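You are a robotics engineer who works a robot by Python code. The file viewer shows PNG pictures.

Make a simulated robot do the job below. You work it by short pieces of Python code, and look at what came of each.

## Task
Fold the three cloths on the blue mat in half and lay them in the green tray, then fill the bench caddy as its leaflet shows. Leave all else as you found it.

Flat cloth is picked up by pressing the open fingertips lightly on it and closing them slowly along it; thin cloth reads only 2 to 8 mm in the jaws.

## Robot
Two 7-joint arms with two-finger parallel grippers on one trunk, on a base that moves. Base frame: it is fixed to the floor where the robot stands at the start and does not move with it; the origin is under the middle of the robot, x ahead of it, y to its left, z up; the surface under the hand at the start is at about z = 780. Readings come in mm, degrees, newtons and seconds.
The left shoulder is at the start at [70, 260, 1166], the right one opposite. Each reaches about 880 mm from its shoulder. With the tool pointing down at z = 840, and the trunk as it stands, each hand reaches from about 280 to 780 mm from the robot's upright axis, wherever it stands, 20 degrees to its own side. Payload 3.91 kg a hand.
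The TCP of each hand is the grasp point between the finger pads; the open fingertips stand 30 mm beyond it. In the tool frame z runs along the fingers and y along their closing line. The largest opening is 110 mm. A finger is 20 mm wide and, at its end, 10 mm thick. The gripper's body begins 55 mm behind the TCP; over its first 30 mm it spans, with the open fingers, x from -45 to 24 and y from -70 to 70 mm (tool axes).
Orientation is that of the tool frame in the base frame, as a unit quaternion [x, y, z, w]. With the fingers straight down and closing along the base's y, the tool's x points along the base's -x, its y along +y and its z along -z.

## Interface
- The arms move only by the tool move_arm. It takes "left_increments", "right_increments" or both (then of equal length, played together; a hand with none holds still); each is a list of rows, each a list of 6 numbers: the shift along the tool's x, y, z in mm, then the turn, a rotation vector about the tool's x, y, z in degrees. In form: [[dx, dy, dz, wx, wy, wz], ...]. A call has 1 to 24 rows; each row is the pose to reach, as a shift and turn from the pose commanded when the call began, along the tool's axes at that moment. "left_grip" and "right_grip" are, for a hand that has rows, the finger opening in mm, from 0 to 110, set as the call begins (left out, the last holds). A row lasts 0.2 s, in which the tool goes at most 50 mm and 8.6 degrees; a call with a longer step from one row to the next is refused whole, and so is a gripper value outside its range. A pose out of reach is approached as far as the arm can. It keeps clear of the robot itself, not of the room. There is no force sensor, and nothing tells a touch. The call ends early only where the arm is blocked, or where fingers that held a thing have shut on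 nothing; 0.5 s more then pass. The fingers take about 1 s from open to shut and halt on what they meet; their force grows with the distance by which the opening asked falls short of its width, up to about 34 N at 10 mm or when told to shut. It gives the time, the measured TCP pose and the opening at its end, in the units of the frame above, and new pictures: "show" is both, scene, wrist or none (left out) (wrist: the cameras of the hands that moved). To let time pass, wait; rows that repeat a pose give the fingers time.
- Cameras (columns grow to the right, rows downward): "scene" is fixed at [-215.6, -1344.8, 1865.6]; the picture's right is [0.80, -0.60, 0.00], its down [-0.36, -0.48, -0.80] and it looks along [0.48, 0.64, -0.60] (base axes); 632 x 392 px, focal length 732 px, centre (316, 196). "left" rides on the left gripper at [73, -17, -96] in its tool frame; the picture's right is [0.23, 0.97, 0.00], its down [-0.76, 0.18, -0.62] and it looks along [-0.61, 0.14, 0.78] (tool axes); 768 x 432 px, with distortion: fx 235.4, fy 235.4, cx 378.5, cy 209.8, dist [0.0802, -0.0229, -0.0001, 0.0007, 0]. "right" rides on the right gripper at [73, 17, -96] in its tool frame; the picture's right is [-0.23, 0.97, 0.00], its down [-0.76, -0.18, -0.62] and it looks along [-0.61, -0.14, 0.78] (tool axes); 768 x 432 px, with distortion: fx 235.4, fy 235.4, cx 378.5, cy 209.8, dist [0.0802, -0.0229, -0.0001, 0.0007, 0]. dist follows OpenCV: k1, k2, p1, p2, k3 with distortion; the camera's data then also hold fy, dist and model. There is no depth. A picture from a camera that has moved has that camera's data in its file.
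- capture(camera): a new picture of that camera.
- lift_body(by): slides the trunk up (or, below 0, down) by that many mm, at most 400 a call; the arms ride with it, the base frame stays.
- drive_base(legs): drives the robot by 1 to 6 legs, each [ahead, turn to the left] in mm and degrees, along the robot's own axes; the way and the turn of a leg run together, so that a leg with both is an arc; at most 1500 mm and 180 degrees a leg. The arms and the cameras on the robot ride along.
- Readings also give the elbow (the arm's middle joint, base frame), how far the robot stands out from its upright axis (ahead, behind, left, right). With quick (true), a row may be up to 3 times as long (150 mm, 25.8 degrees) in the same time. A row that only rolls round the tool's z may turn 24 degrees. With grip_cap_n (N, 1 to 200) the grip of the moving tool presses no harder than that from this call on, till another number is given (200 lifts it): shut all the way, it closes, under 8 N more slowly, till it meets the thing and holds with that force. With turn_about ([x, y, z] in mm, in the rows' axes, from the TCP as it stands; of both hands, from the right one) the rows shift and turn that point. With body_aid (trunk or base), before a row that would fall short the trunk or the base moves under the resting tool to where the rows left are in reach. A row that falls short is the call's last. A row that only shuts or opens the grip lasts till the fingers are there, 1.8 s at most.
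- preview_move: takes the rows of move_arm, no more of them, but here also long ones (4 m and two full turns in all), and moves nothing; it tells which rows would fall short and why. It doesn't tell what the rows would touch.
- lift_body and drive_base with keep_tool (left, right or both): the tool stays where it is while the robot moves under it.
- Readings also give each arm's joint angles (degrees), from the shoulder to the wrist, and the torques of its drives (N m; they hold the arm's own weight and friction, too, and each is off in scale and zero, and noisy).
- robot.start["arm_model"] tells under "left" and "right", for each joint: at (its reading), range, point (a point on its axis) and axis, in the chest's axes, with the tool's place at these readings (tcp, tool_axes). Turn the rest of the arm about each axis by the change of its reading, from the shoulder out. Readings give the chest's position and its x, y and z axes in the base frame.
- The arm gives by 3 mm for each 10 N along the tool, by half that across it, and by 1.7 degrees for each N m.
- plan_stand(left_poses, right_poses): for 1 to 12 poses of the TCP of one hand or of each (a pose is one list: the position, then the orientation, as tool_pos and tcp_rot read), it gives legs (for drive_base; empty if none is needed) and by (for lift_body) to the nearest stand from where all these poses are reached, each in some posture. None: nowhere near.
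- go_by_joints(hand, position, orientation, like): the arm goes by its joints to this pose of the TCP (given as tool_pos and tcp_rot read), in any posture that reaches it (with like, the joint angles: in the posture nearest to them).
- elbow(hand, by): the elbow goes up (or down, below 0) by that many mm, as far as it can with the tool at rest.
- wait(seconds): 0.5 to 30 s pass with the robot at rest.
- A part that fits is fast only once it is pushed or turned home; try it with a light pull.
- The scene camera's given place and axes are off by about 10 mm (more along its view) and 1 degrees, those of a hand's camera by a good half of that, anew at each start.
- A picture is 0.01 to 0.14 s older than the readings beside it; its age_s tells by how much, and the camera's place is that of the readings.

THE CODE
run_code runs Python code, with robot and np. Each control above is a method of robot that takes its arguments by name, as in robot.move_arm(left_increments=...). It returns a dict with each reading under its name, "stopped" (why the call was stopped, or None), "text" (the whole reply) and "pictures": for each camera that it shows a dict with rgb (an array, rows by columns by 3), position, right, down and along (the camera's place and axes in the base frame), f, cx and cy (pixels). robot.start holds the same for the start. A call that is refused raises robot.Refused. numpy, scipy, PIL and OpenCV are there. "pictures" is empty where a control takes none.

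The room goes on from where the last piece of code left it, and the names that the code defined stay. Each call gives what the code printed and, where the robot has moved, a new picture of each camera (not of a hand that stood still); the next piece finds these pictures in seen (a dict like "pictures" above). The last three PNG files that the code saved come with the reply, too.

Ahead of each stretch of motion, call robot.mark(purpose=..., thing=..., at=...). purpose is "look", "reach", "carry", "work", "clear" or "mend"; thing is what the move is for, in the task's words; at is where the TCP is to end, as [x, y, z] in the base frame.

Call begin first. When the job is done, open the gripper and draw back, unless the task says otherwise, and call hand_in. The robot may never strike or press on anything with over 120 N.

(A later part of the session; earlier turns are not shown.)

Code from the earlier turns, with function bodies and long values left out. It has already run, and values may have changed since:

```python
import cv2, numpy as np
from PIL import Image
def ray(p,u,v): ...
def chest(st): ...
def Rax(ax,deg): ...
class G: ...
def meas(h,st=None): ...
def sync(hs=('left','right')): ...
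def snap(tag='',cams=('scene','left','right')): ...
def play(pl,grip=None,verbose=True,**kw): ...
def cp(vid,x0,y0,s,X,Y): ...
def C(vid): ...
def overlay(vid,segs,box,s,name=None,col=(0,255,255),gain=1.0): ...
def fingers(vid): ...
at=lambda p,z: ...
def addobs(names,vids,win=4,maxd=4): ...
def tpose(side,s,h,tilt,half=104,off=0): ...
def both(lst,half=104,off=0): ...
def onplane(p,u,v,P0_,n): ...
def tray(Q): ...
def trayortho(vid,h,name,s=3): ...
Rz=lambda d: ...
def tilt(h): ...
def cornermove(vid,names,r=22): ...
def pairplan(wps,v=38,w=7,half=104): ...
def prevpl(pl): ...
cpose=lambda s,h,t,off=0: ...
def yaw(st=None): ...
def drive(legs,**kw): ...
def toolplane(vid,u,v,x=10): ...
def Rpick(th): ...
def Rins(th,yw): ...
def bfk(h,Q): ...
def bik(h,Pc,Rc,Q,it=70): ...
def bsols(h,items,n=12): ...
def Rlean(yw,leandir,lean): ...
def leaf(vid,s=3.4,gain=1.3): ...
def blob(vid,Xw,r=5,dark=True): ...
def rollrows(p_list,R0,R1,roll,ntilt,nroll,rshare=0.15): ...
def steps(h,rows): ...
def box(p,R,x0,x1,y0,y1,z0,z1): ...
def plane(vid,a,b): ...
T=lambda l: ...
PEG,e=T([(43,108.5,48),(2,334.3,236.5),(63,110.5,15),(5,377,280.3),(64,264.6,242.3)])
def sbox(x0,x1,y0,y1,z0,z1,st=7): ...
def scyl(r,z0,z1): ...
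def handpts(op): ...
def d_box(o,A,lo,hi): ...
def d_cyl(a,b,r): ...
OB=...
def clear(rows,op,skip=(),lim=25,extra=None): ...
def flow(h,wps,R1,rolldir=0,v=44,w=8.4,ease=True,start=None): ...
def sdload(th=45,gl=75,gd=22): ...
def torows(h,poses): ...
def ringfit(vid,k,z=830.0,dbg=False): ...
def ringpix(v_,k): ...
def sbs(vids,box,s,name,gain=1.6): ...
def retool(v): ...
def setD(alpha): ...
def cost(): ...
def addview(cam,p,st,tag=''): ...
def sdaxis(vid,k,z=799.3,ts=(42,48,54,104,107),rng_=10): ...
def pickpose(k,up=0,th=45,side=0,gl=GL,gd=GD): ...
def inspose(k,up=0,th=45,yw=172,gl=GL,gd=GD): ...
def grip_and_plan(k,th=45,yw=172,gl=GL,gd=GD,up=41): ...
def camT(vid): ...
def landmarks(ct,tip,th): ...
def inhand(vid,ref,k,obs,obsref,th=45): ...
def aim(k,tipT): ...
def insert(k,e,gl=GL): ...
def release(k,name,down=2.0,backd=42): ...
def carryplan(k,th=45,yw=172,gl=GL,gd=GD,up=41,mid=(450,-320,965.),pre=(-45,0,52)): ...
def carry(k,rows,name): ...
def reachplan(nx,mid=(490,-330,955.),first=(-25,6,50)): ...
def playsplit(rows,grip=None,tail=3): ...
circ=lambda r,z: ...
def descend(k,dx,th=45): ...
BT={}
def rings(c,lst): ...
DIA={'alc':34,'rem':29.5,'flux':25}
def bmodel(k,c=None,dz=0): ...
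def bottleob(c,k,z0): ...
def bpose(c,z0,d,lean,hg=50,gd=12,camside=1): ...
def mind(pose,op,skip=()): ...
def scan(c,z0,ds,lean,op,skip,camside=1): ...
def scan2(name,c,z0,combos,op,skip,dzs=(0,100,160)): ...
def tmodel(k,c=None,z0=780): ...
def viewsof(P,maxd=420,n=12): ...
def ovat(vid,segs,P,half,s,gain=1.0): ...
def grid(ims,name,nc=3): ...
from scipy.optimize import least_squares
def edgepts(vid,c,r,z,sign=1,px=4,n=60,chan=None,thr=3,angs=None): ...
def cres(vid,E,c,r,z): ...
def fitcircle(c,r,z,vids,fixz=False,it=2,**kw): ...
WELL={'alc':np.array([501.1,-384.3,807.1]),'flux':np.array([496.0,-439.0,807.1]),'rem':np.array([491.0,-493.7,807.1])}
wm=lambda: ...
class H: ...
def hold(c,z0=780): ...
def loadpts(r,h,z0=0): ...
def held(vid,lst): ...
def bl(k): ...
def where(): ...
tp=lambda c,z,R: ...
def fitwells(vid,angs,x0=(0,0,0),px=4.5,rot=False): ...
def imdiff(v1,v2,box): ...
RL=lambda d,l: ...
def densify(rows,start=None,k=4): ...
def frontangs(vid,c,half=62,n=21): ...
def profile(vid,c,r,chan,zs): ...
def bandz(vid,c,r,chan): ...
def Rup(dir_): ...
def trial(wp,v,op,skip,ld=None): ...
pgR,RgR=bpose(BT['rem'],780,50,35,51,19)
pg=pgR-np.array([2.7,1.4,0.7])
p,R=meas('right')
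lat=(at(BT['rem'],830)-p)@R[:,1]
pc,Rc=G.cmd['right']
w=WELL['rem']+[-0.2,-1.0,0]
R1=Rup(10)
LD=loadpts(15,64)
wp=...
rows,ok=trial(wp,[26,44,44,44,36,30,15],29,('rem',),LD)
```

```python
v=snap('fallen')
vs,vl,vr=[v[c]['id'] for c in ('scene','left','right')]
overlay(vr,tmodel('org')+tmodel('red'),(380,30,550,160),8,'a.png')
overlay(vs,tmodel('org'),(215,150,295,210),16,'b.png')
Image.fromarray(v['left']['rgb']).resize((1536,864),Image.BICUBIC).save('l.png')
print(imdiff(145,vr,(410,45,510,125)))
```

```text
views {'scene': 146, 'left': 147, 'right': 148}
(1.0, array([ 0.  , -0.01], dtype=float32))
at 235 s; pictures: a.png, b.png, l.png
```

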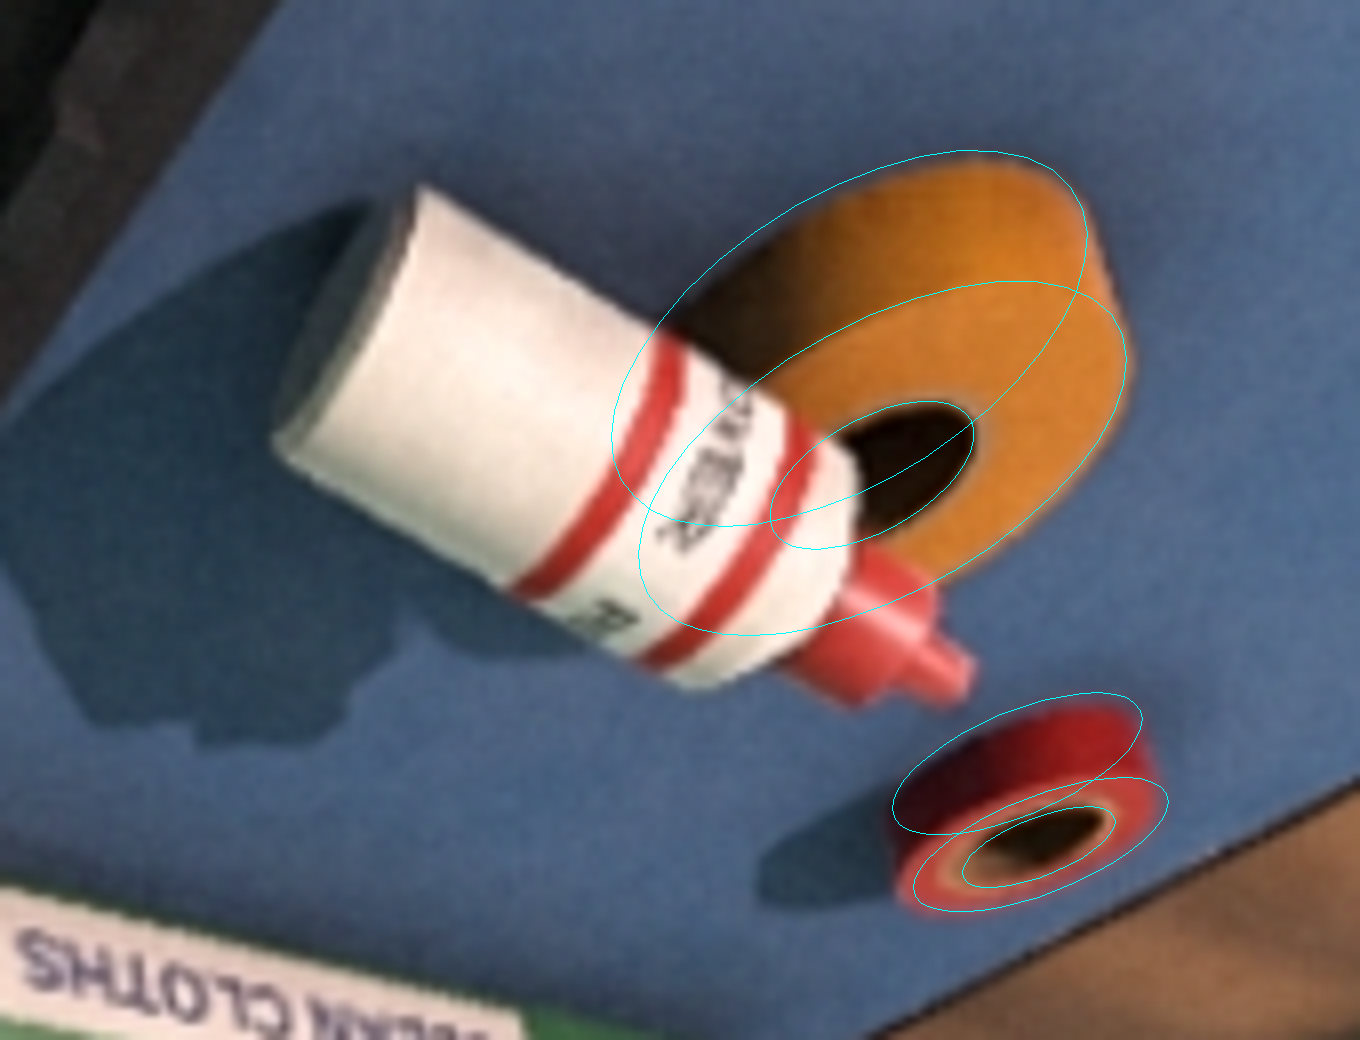

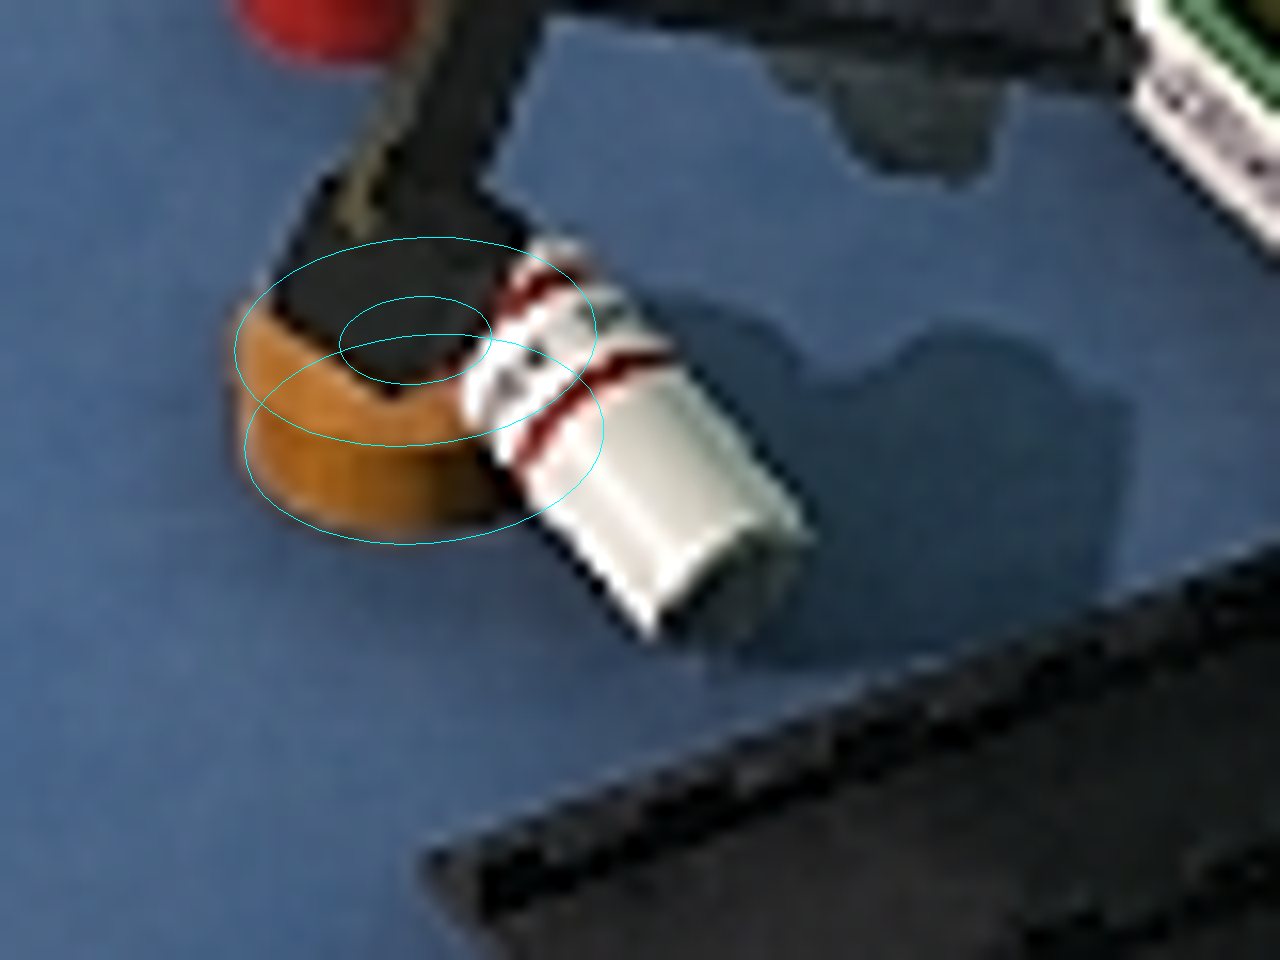

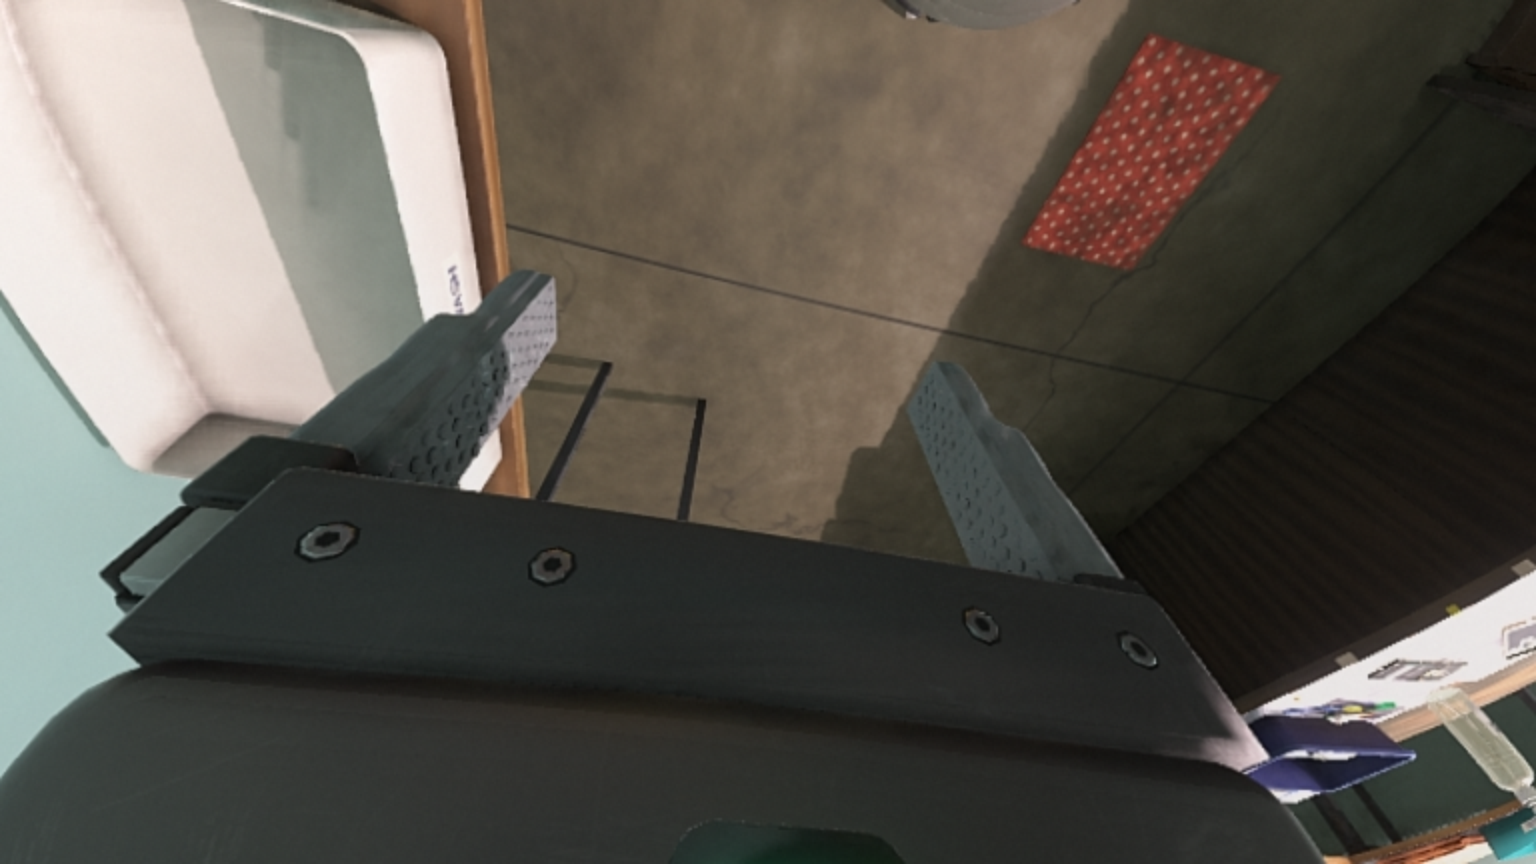

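```python
RED=(1,-.5,-.5)
zb=np.mean([bandz(v,BT['rem'],15,RED) for v in (142,143)],0)-780; print('bands',zb)
def frame(a):
    e1=np.cross(a,[0,0,1.]); e1/=np.linalg.norm(e1); return e1,np.cross(e1,a)
def circ(B,a,r,s,n=120):
    e1,e2=frame(a); A=np.linspace(0,2*np.pi,n+1); return B+a*s+r*(np.outer(np.cos(A),e1)+np.outer(np.sin(A),e2))
def unpack(x):
    h,e=np.radians(x[3:5]); return x[:3],np.array([np.cos(h)*np.cos(e),np.sin(h)*np.cos(e),np.sin(e)])
def rdir(c):
    d=ray(C(c[0]),c[1],c[2]); d=d[1] if isinstance(d,tuple) else d
    return C(c[0])['position'],np.array(d).reshape(3)/np.linalg.norm(d)
cr=lambda X,Y: cp(148,380,30,8,X,Y); cs=lambda X,Y: cp(146,215,150,16,X,Y)
sil=[cr(430,187),cr(550,258),cr(680,336),cr(840,447),cr(290,463),cr(400,527),cr(520,600),cr(680,684)]
sils=[cs(640,628),cs(530,490),cs(790,505),cs(690,385)]
onc=[(cr(415,220),0),(cr(385,300),0),(cr(330,400),0),(cr(640,405),zb[0]),(cr(590,500),zb[0]),(cr(672,420),zb[1]),(cr(615,520),zb[1]),(cr(770,490),zb[2]),(cr(715,590),zb[2]),(cr(795,510),zb[3]),(cr(740,605),zb[3])]
def res(x):
    B,a=unpack(x); out=[]
    for c,wt in [(c,1) for c in sil]+[(c,.4) for c in sils]:
        o,d=rdir(c); n=np.cross(d,a); out.append(wt*(abs((B-o)@n)/np.linalg.norm(n)-15.1))
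    for c,s in onc:
        o,d=rdir(c); w_=o-B; wp_=w_-a*(w_@a); dp=d-a*(d@a); A=dp@dp; Bq=wp_@dp; Cq=wp_@wp_-15.1**2; t=(-Bq-np.sqrt(max(Bq*Bq-A*Cq,0)))/A; out.append((w_+t*d)@a-s)
    o,d=rdir(cr(965,684)); q=B+a*95-o; out+=list(0.7*(q-d*(q@d)))
    out.append(2*(B[2]-15.1*np.sqrt(1-a[2]**2)-780)); return np.array(out)
s=least_squares(res,[525,-85,793,95,27],loss='soft_l1',f_scale=.5); print(s.x,np.round(s.fun,1))
Bf,af=unpack(s.x)
fm=lambda B,a:[list(circ(B,a,r,s_,40)) for r,s_ in [(15.1,0),(15.1,zb[0]),(15.1,zb[3]),(15.1,62),(8.5,69),(8.5,83),(3,95)]]
overlay(148,fm(Bf,af),(380,30,550,160),8,'a.png'); overlay(146,fm(Bf,af),(215,150,295,210),12,'b.png')
```

```text
bands [32.75 37.4  51.85 56.55]
[529.92 -99.31 794.16  93.03  19.65] [-0.3  0.1  0.4 -0.5 -0.4 -0.3  0.2 -0.2 -0.2 -0.4  0.1  0.1  0.4  0.4  0.3 -0.1 -0.  -0.4 -0.7 -0.1  0.5 -0.8 -0.4  0.4 -0.5 -0.4 -0.1]
at 235 s; pictures: a.png, b.png
```

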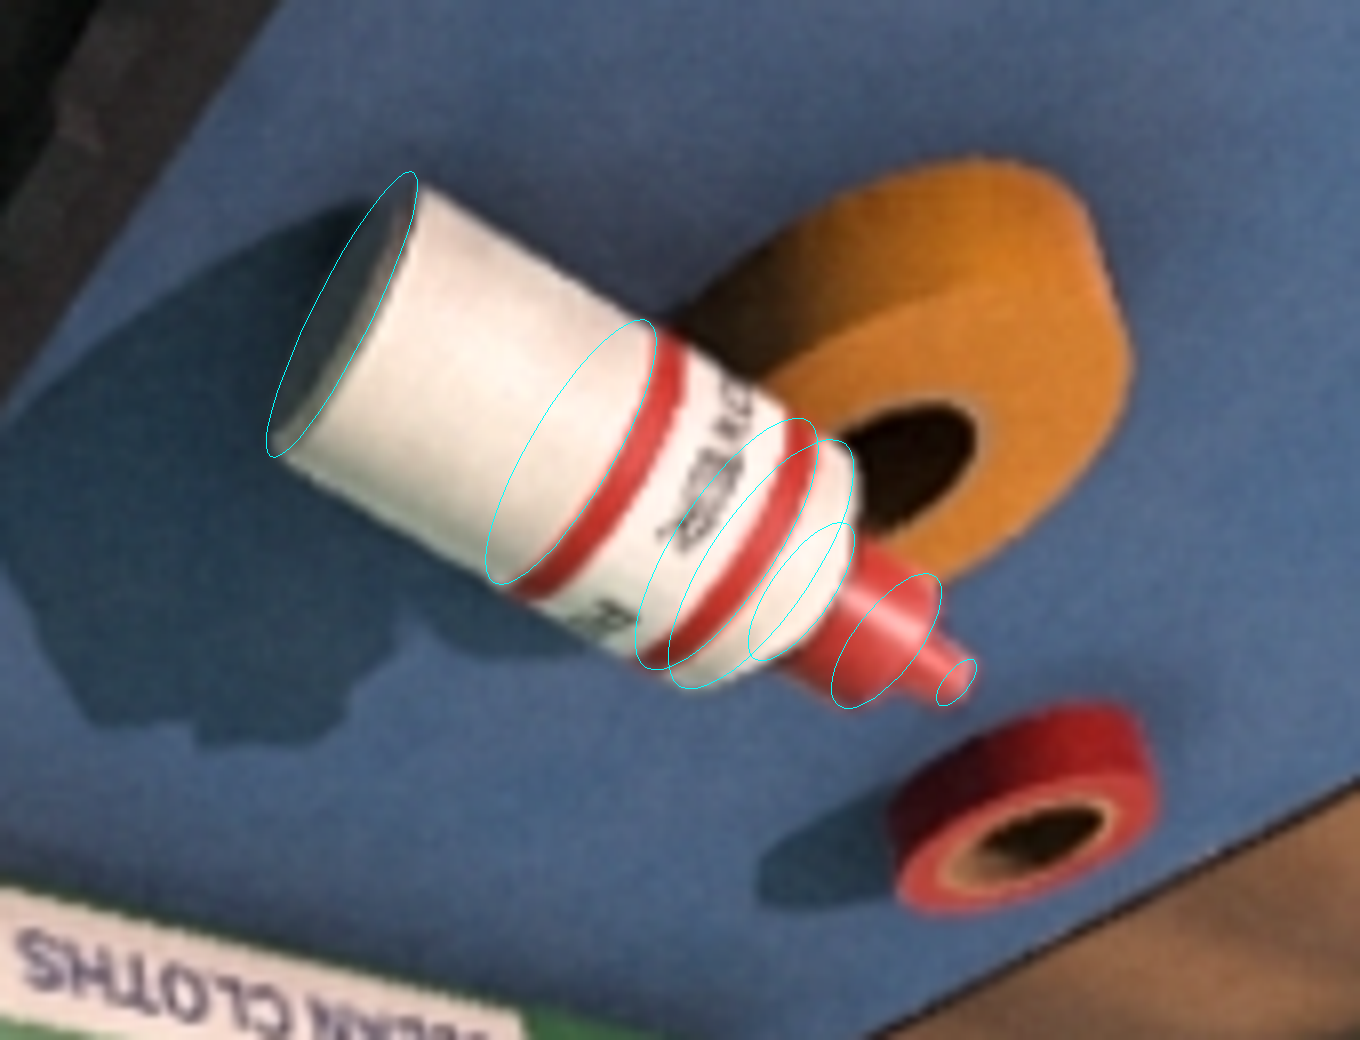

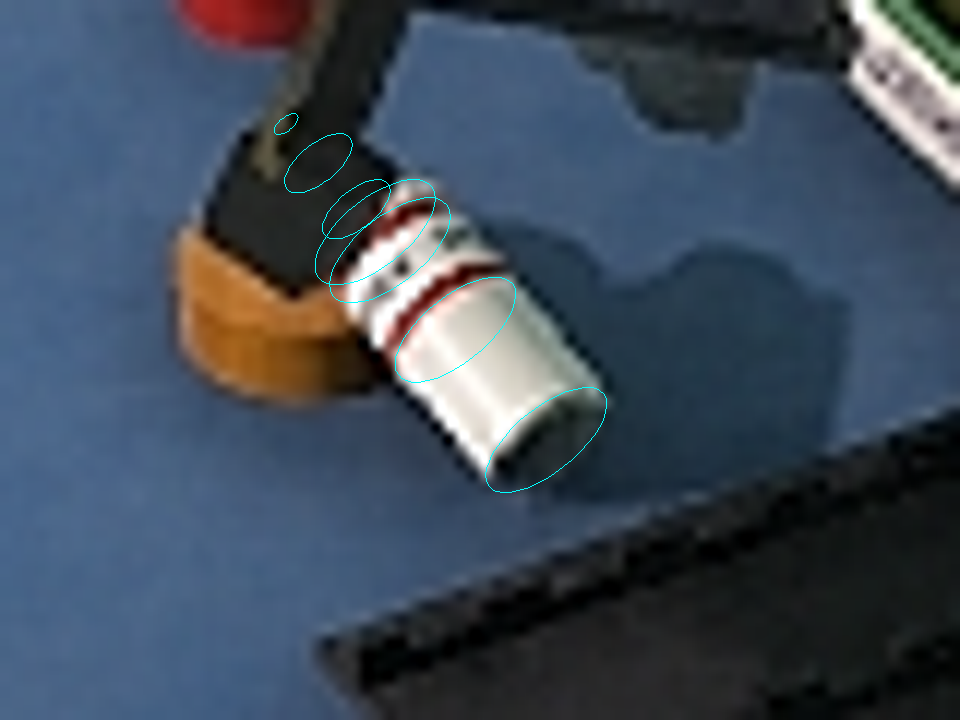

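```python
sync(('right',))
def fallgrasp(B,a,L,hg,gd):
    e1,e2=frame(a); h=-e2 if e2[2]>0 else e2
    z=-a*np.cos(np.radians(L))+h*np.sin(np.radians(L)); x=-a*np.sin(np.radians(L))-h*np.cos(np.radians(L))
    R=np.stack([x,np.cross(z,x),z],1); return B+a*hg-gd*z,R
a1=d_cyl(Bf,Bf+af*66,15.1); a2=d_cyl(Bf+af*66,Bf+af*95,8.5); OB['rem']=lambda P_:np.minimum(a1(P_),a2(P_))
OB['org']=d_cyl((523.5,-19,780),(523.5,-19,799.5),28.7)
for L in (40,45,50):
    pg,Rg=fallgrasp(Bf,af,L,43,15)
    print('L',L,pg,clear([(pg,Rg)],46,lim=20))
    rows=flow('right',[(pg-85*Rg[:,2]+[0,-25,10],0.85),(pg-50*Rg[:,2],1,25),(pg,1,20)],Rg); print(clear(rows,46,lim=20)); prevpl({'right':rows})
    ps=bpose(WELL['rem'],789.5,10,L,43,15); Q,m=bsols('right',[(ps[0],ps[1],chest(G.st))],30); print('  well',clear([ps],38,skip=('rem',),lim=20),m.max())
    Q,m=bsols('right',[(pg,Rg,chest(G.st))],30); m=np.where((Q[:,:,0]>30)&(Q[:,:,2]<-40),m,-1); print('  pick',m.max(),Q[0,m[0].argmax()].round())
```

```text
L 40 [527.38 -51.3  821.56] fing/rem 7.9@0, fing/org 9.9@0, fing/mat 10.6@0
fing/org 6.4@12, fing/rem 7.6@11, fing/mat 10.6@13
14 rows: every row is in reach
  well fing/caddy hi 4.6@0, fing/caddy lo 6.6@0, fing/flux 11.6@0, fing/in p 17.0@0 30.563088240098025
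  pick 3.3384618679776565 [  78.  -20. -137.   54.  -79.   12.   85.]
L 45 [527.44 -52.45 822.18] fing/rem 7.9@0, fing/org 9.9@0, fing/mat 10.8@0
fing/org 6.7@12, fing/rem 7.6@11, fing/mat 10.8@13
14 rows: every row is in reach
  well fing/caddy hi 4.3@0, fing/caddy lo 6.8@0, fing/flux 11.6@0, fing/in p 16.5@0 31.40597762553743
  pick 8.06597201001297 [  80.  -15. -133.   63.  -75.    9.   89.]
L 50 [527.5  -53.66 822.68] fing/rem 7.9@0, fing/org 9.7@0, fing/mat 11.1@0
fing/org 6.8@12, fing/rem 7.7@11, fing/mat 11.1@13
14 rows: every row is in reach
  well fing/caddy hi 4.1@0, fing/caddy lo 7.2@0, fing/flux 11.6@0, fing/in p 16.2@0 32.62368753864985
  pick 12.628383841353696 [  81.  -10. -130.   69.  -71.    5.   91.]
at 235 s; pictures: scene
```

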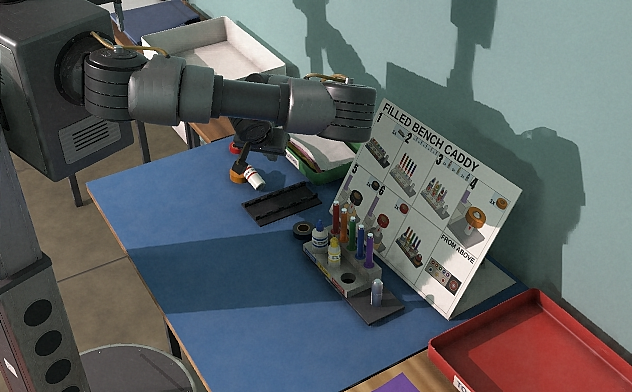

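```python
pgR,RgR=fallgrasp(Bf,af,50,44,15)
preR=pgR-48*RgR[:,2]+[0,-8,0]
rows=flow('right',[(preR+[-3,-18,45],0.85),(preR,1,25)],RgR); print(steps('right',rows),clear(densify(rows),48,lim=25))
if prevpl({'right':rows}):
    robot.mark(purpose='mend',thing='remover bottle',at=[float(x) for x in pgR])
    play({'right':rows},grip={'right':48})
    v=snap('pre rem2',('scene','right')); vid=v['right']['id']
    ovat(vid,fm(Bf,af)+fingers(vid)+tmodel('org'),Bf+af*48,(100,95),5.5,1.0).save('o.png')
```

```text
[(12, 5.3), (17, 8.2), (16, 8.2), (15, 8.2), (15, 8.2), (14, 8.2), (14, 8.2), (13, 8.2), (18, 7.9), (24, 5.4), (13, 2.8)] fing/rem 16.8@43
11 rows: every row is in reach
right pos [526.6 -44.4 868.2] err [ 0.03 -0.35  0.18] rerr 0.2 open 47.6 q [86.0, -10.0, -127.2, 74.2, -74.0, 7.0, 93.0] tq [21.72, -0.94, 4.62, -1.0, -0.68, 0.07, 0.0]
t 238.1 chest [34.9, -61.3, 1296.8] base [37.1, -64.5, 11.1] stopped None
views {'scene': 149, 'right': 150}
at 238 s; pictures: scene, right, o.png
```

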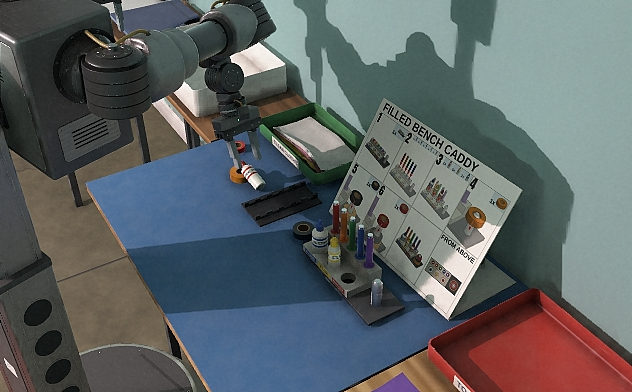

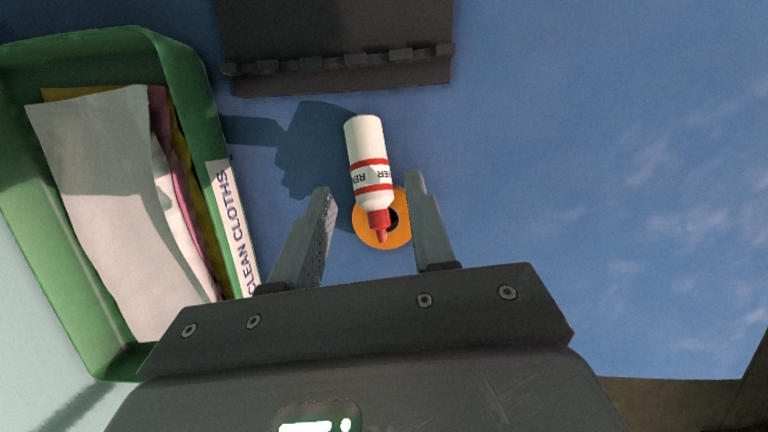

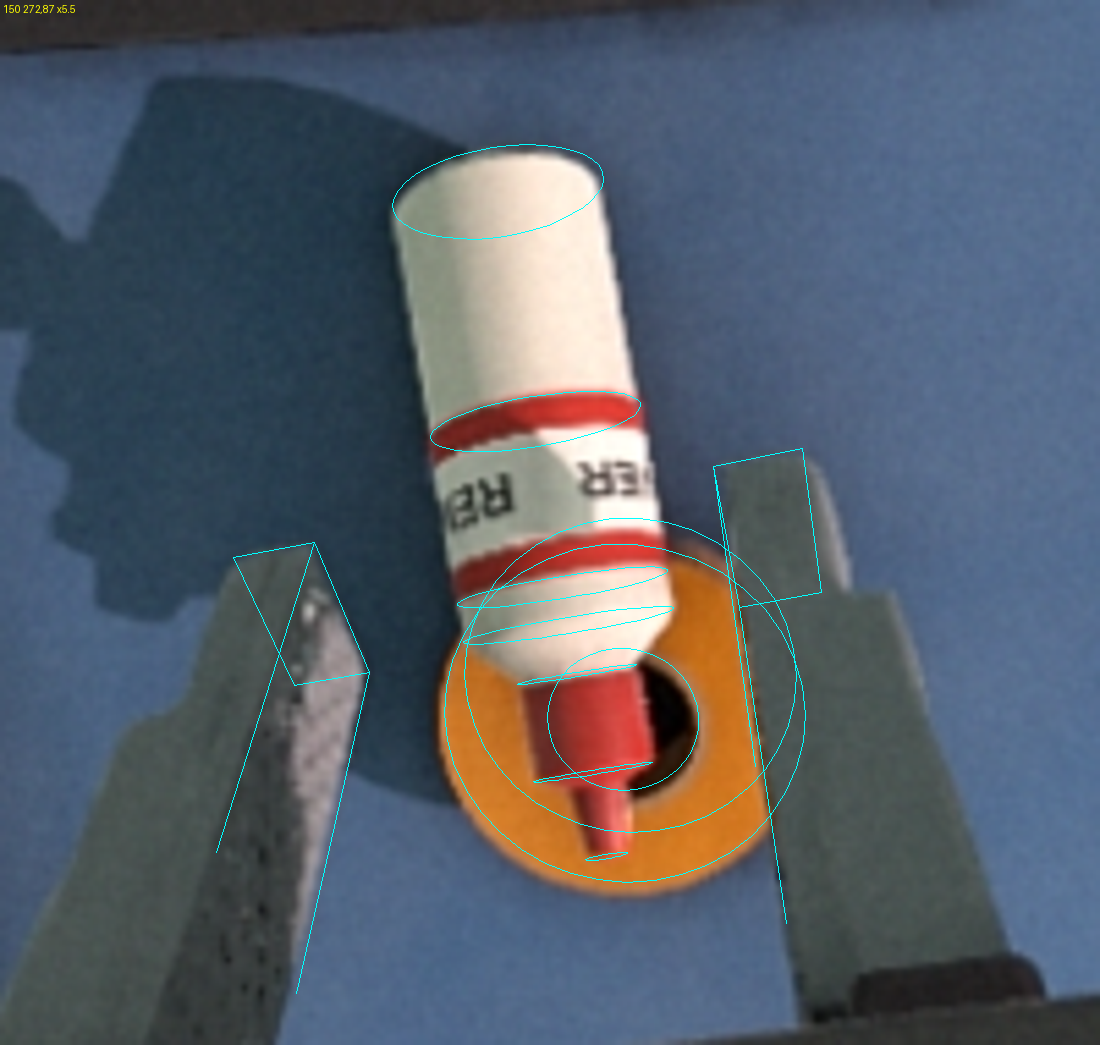

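```python
rows=[(pgR-t*RgR[:,2]+[0,-8*t/48,0],RgR) for t in (38,22,8,0)]
print(steps('right',rows),clear(densify(rows),48,lim=20))
play({'right':rows})
p,R=meas('right'); lat=(Bf+af*44-p)@R[:,1]; print('lateral offset',lat,'yaw',np.degrees(af@R[:,1]))
if abs(lat)<1.5 and not G.st['stopped']:
    play({'right':[G.cmd['right']]},grip={'right':0},grip_cap_n=18)
    v=snap('grip rem2',('right',)); vid=v['right']['id']
    ovat(vid,fm(Bf,af),Bf+af*48,(70,95),5.5,1.0).save('o.png')
```

```text
[(10, 0.0), (15, 0.0), (13, 0.0), (8, 0.0)] fing/rem 8.7@7, fing/org 9.6@15, fing/mat 11.4@15
right pos [527.3 -53.2 822.8] err [-0.16 -0.48 -0.22] rerr 0.2 open 47.6 q [80.7, -10.3, -130.1, 68.6, -71.1, 4.6, 90.2] tq [20.84, -1.52, 4.07, -1.07, -0.61, 0.11, -0.09]
t 239.3 chest [35.0, -61.2, 1296.8] base [37.1, -64.5, 11.1] stopped None
lateral offset -0.14688735305069206 yaw -0.1454562524378259
right pos [527.7 -52.9 823.5] err [ 0.24 -0.18  0.48] rerr 0.2 open 28.6 q [80.7, -10.4, -130.1, 68.5, -71.2, 4.8, 90.1] tq [20.99, -2.62, 4.23, -1.64, -0.61, 0.13, 0.08]
t 240.7 chest [34.9, -61.2, 1296.8] base [37.1, -64.5, 11.1] stopped None
views {'right': 151}
at 241 s; pictures: scene, right, o.png
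```

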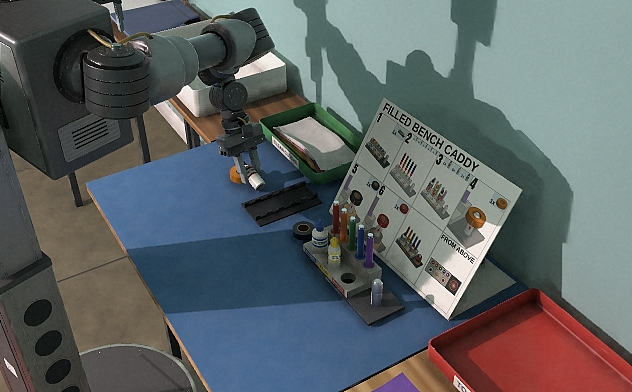

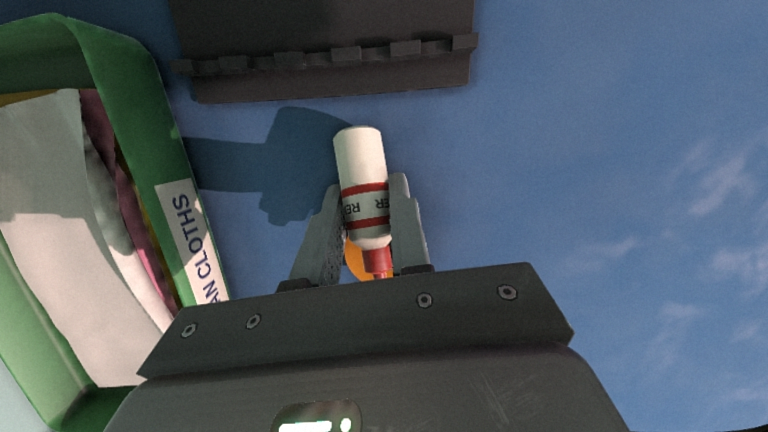

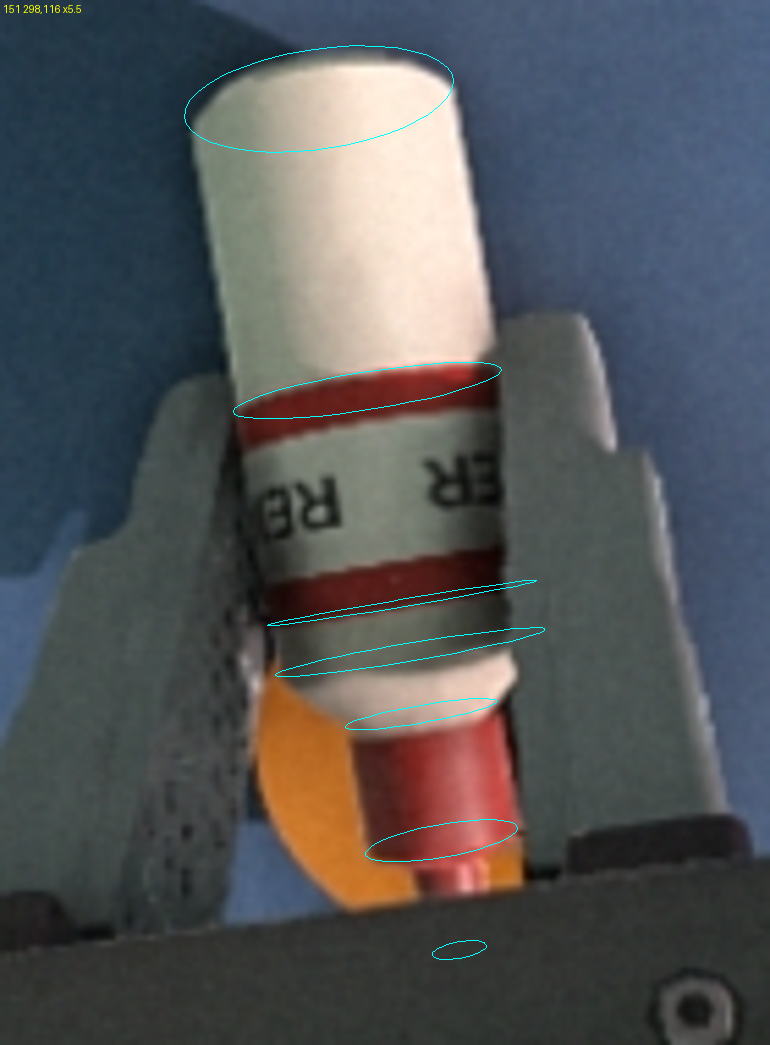

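```python
p,R=meas('right'); H.b=R.T@(Bf+af*0.5-p); H.a=R.T@af; H.b[1]+=0.15; print(H.b,H.a)
ax=np.cross(RL(0,50)@H.a,[0,0,1.]); H.R=(Rax(ax,np.degrees(np.arcsin(np.linalg.norm(ax)))) if np.linalg.norm(ax)>1e-6 else np.eye(3))@RL(0,50); print(H.R@H.a)
pc,Rc=G.cmd['right']; w=WELL['rem']+[0.2,-1.0,0]
R1=Rup(2); LD=np.vstack([loadpts(15,64),loadpts(8.5,95,64)])
wp=[(pc+[0,-4,32],Rc),(np.array([530,-190,920.]),RL(62,5)),(np.array([512,-340,972.]),RL(34,26)),(np.array([480,-470,966.]),RL(10,44)),(tp(w,862,R1)+[-4,-1,0],R1),(tp(w,830,R1)+[-1,0,0],R1),(tp(w,813,R1),R1)]
rows,ok=trial(wp,[24,44,44,44,36,30,15],29,('rem',),LD)
```

```text
[33.08  0.43 43.26] [-0.77 -0.   -0.64]
[-0.  0.  1.]
[(13, 0.0), (21, 1.2), (16, 7.7), (28, 7.7), (35, 7.7), (36, 7.7), (33, 7.7), (35, 7.7), (37, 7.7), (37, 7.7), (35, 7.7), (35, 7.6), (42, 7.7), (39, 7.7), (29, 7.7), (26, 6.8), (34, 5.3), (30, 1.2), (18, 0.0), (7, 0.0)]
load/org 0.9@0, load/mat 3.3@0, load/caddy lo 5.0@79, fing/org 6.6@0, load/caddy hi 13.7@79, fing/mat 14.6@0, fing/flux 19.0@75, fing/in p 19.0@79, load/rack 21.9@0, load/flux 22.0@61, fing/caddy hi 22.3@79, fing/in b 23.1@79, load/in p 23.7@79
20 rows: every row is in reach
at 241 s; pictures: scene
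```

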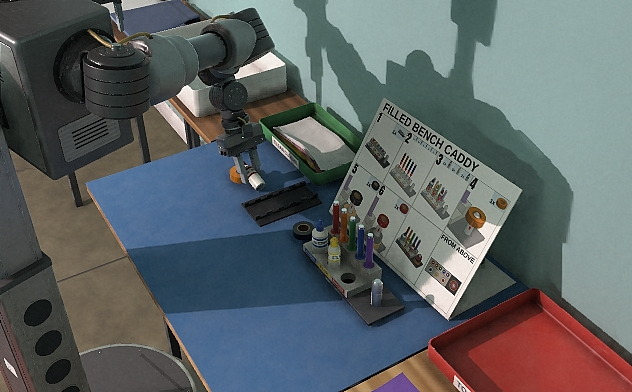

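```python
robot.mark(purpose='carry',thing='remover bottle',at=[float(x) for x in tp(w,789.5,R1)])
play({'right':rows[:2]})
v=snap('lift rem2',('right',)); vid=v['right']['id']; df=imdiff(151,vid,(346,178,386,232)); print(df)
if df is not None and np.abs(df[1]).max()<2.0 and not G.st['stopped']:
    play({'right':rows[2:]})
    v=snap('hover rem',('scene','right')); vid=v['right']['id']
    print(where(),WELL['rem'],imdiff(151,vid,(346,178,386,232)))
    if not G.st['stopped']:
        x,info=fitwells(vid,{'rem':np.arange(115,250,4)}); print(x,info)
        ovat(vid,held(vid,[(15.1,0),(15.1,zb[0]-.5),(15.1,zb[3]-.5),(8.5,83)])+wm()+rings(PEG,[(5,852.8),(10,843),(10,789)]),where()[0]+[0,0,35],(220,105),3.5,1.2).save('o.png')
        ovat(vid,held(vid,[(15.1,0)])+wm(),where()[0],(40,30),15,1.3).save('o2.png')
```

```text
right pos [527.4 -57.2 856.7] err [-0.06 -0.04  0.36] rerr 0.3 open 28.6 q [86.1, -8.3, -128.5, 76.4, -72.0, 6.1, 94.8] tq [20.93, -1.75, 4.46, -1.13, -0.73, 0.29, -0.02]
t 241.6 chest [34.9, -61.4, 1292.1] base [37.1, -64.5, 11.1] stopped None
views {'right': 152}
(0.98, array([ 0.14, -0.08], dtype=float32))
STOPPED clock: 243.9
left_tool_pos: [348.8, 331.6, 1118.7]
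left_tcp_rot: [-0.677, 0.736, -0.001, 0.002]
left_opening: 109.7
left_joint angles: [126.6, 51.3, -117.7, 137.3, -75.1, 16.0, -113.2]
left_joint torques: [12.6, -6.22, 6.0, -1.43, -0.03, 0.02, 0.18]
left_elbow: [212.0, 522.0, 1432.0]
right_tool_pos: [529.2, -205.1, 926.6]
right_tcp_rot: [-0.492, 0.868, 0.026, 0.057]
right_opening: 0.0
right_joint angles: [93.1, 36.9, -118.2, 116.8, -58.9, -13.2, 118.0]
right_joint torques: [18.15, -0.17, 6.41, 0.73, 0.39, 0.12, -0.01]
right_elbow: [506.0, -444.0, 1293.0]
right joints allow a turn about the tool's z of: [50.0, -290.0]
trunk travel left (down, up): [-800.0, 140.0]
robot x, y, heading: [37.1, -64.5, 11.1]
stands out: [510.0, 280.0, 620.0, 540.0]
chest position: [35.1, -60.7, 1289.9]
chest axes: [[0.9814, 0.1921, -0.0004], [-0.1921, 0.9814, -0.0005], [0.0002, 0.0006, 1.0]]
stopped in row 6 (right hand): the held thing left the tool; the commanded pose is now the measured one
right pos [ 529.2 -205.1  926.6] err [0. 0. 0.] rerr 0.0 open 0.0 q [93.1, 36.9, -118.2, 116.8, -58.9, -13.2, 118.0] tq [18.15, -0.17, 6.41, 0.73, 0.39, 0.12, -0.01]
t 243.9 chest [35.1, -60.7, 1289.9] base [37.1, -64.5, 11.1] stopped stopped in row 6 (right hand): the held thing left the tool; the commanded pose is now the measured one
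views {'scene': 153, 'right': 154}
(array([ 515.17, -228.67,  879.55]), array([19.75, 33.71])) [ 491.  -493.7  807.1] None
at 244 s; pictures: scene, right
```

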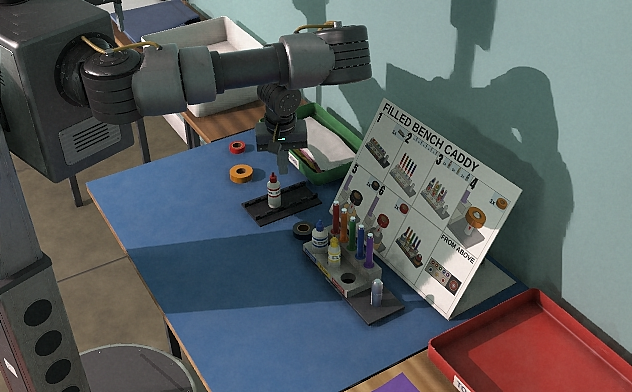

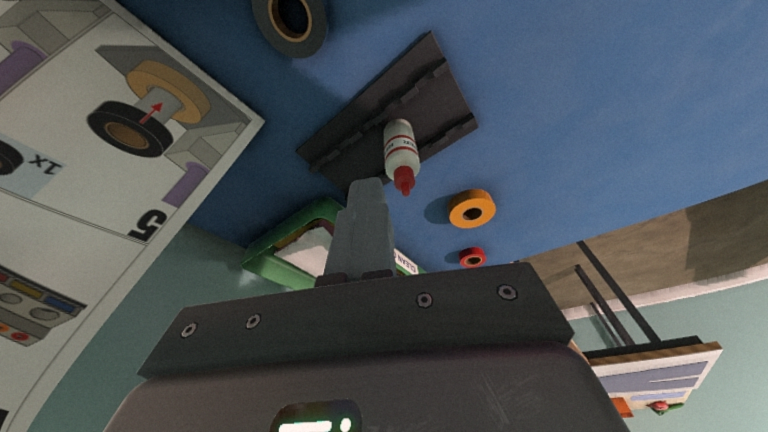

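```python
v=snap('fallen2',('scene','right')); vs,vr=v['scene']['id'],v['right']['id']
print([c.cell_contents for c in OB['rack'].__closure__])
overlay(vr,[],(290,20,500,220),6,'a.png',gain=1.6)
overlay(vs,[],(235,160,330,235),12,'b.png',gain=1.4)
```

```text
views {'scene': 155, 'right': 156}
[array([[ 1.  ,  0.09,  0.  ],
       [-0.09,  1.  ,  0.  ],
       [ 0.  ,  0.  ,  1.  ]]), [80, -27, -2], [-85, -122, -20], array([545. , -98.5, 799.3])]
at 244 s; pictures: a.png, b.png
```

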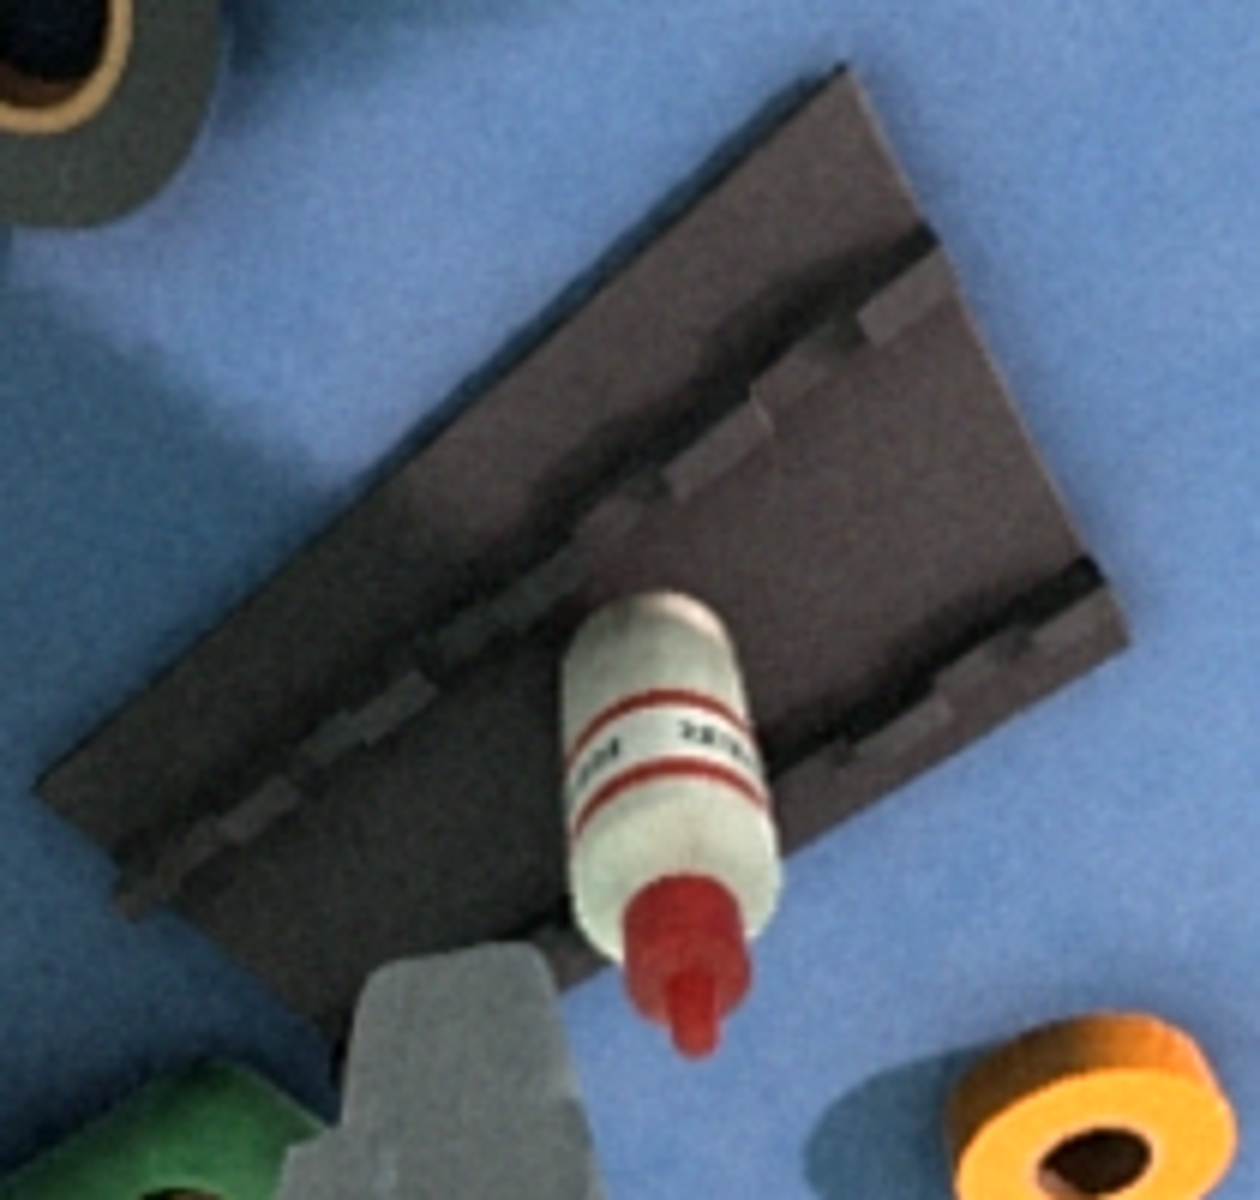

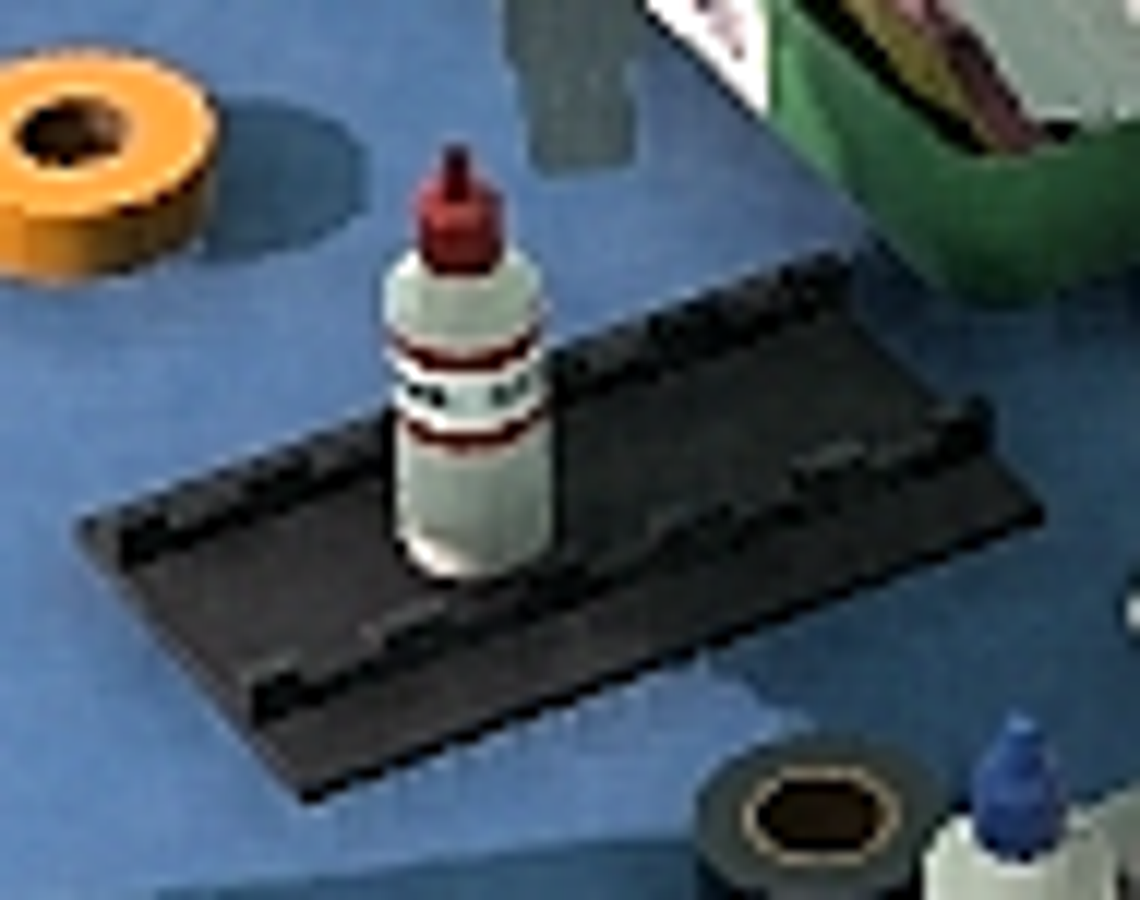

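```python
cr=lambda X,Y: cp(156,290,20,6,X,Y); cs=lambda X,Y: cp(155,235,160,12,X,Y)
print(T([cr(693,1040),cs(457,152)]))
sil=[cr(561,700),cr(567,860),cr(748,690),cr(778,850)]; sils=[cs(394,480),cs(556,480)]
onc=[(cr(660,593),0.8),(cr(600,610),0.8),(cr(660,688),zb[0]),(cr(660,701),zb[1]),(cr(665,759),zb[2]),(cr(665,774),zb[3]),(cs(478,430),zb[1]),(cs(478,449),zb[0])]
def res(x):
    B,a=x[:3],np.array([0,0,1.]); out=[]
    for c,wt in [(c,1) for c in sil]+[(c,.4) for c in sils]:
        o,d=rdir(c); n=np.cross(d,a); out.append(wt*(abs((B-o)@n)/np.linalg.norm(n)-15.1))
    for c,s in onc:
        o,d=rdir(c); w_=o-B; wp_=w_-a*(w_@a); dp=d-a*(d@a); A=dp@dp; Bq=wp_@dp; Cq=wp_@wp_-15.1**2; t=(-Bq-np.sqrt(max(Bq*Bq-A*Cq,0)))/A; out.append(((w_+t*d)@a-s)*(.3 if c[0]==155 else .6))
    o,d=rdir(cr(693,1040)); q=B+a*95-o; out+=list(0.7*(q-d*(q@d)))
    return np.array(out)
s=least_squares(res,[527,-168,783],loss='soft_l1',f_scale=.5); print(s.x,np.round(s.fun,1))
B2=s.x.copy()
um=lambda B: rings(B,[(r,B[2]+s_) for r,s_ in [(15.1,0.5),(15.1,zb[0]),(15.1,zb[3]),(15.1,62),(8.5,69),(8.5,83),(3,95)]])
grid([ovat(156,um(B2),B2+[0,0,55],(35,50),8,1.4),ovat(155,um(B2),B2+[0,0,45],(17,25),16,1.4)],'a.png',2)
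sync(('right',)); OB['rem']=bottleob(B2,'rem',B2[2])
for lean,hg,gd in [(18,47,12),(22,47,13),(26,47,14)]:
    print('lean',lean)
    for d in (0,10,20):
        ps=bpose(WELL['rem'],789.5,d,lean,hg,gd); Q,m=bsols('right',[(ps[0],ps[1],chest(G.st))],30); print('  well',d,clear([ps],38,skip=('rem',),lim=20),round(m.max()))
    for d in (30,50):
        ps=bpose(B2,B2[2],d,lean,hg,gd); Q,m=bsols('right',[(ps[0],ps[1],chest(G.st))],30); print('  pick',d,clear([ps],46,lim=25),round(m.max()))
```

```text
(array([ 522.12, -173.26,  881.81]), [0.20703867192131467, 0.20703867192129913])
[ 522.88 -170.92  785.04] [ 0.   0.3  0.8 -0.   0.1  0.7  0.5  0.5 -0.2 -0.7  0.2 -0.4  0.4  0.4 -0.1  0.4  0.3]
lean 18
  well 0 fing/caddy lo 8.3@0, fing/flux 8.3@0, fing/caddy hi 11.3@0, body/flux 13.8@0, body/in p 15.1@0, body/in b 18.2@0 30
  well 10 fing/caddy hi 6.8@0, fing/flux 8.3@0, fing/caddy lo 8.3@0, body/in p 12.1@0, body/flux 17.6@0 31
  well 20 fing/caddy hi 2.9@0, body/in p 8.0@0, fing/caddy lo 8.3@0, fing/flux 9.9@0, fing/in p 16.4@0 33
  pick 30 fing/rem 8.0@0, body/rem 11.8@0, fing/rack 14.5@0 30
  pick 50 fing/rem 8.0@0, body/rem 11.8@0, fing/rack 14.5@0 31
lean 22
  well 0 fing/flux 8.3@0, fing/caddy lo 9.0@0, fing/caddy hi 10.7@0, body/flux 15.6@0 29
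  well 10 fing/caddy hi 6.2@0, fing/flux 8.8@0, fing/caddy lo 9.0@0, body/in p 18.3@0, fing/in p 19.2@0 31
  well 20 fing/caddy hi 2.4@0, fing/caddy lo 9.0@0, fing/flux 9.7@0, body/in p 14.2@0, fing/in p 15.2@0 32
  pick 30 fing/rem 8.0@0, body/rem 13.9@0, fing/rack 15.2@0 29
  pick 50 fing/rem 8.0@0, body/rem 13.9@0, fing/rack 15.2@0 31
lean 26
  well 0 fing/flux 8.4@0, fing/caddy lo 9.7@0, fing/caddy hi 10.4@0, body/flux 18.2@0 28
  well 10 fing/caddy hi 5.9@0, fing/flux 9.5@0, fing/caddy lo 9.7@0, fing/in p 18.4@0 29
  well 20 fing/caddy hi 2.1@0, fing/flux 9.6@0, fing/caddy lo 9.7@0, fing/in p 14.3@0 32
  pick 30 fing/rem 8.0@0, body/rem 15.4@0, fing/rack 16.0@0 27
  pick 50 fing/rem 8.0@0, body/rem 15.4@0, fing/rack 16.0@0 28
at 244 s; pictures: a.png
```

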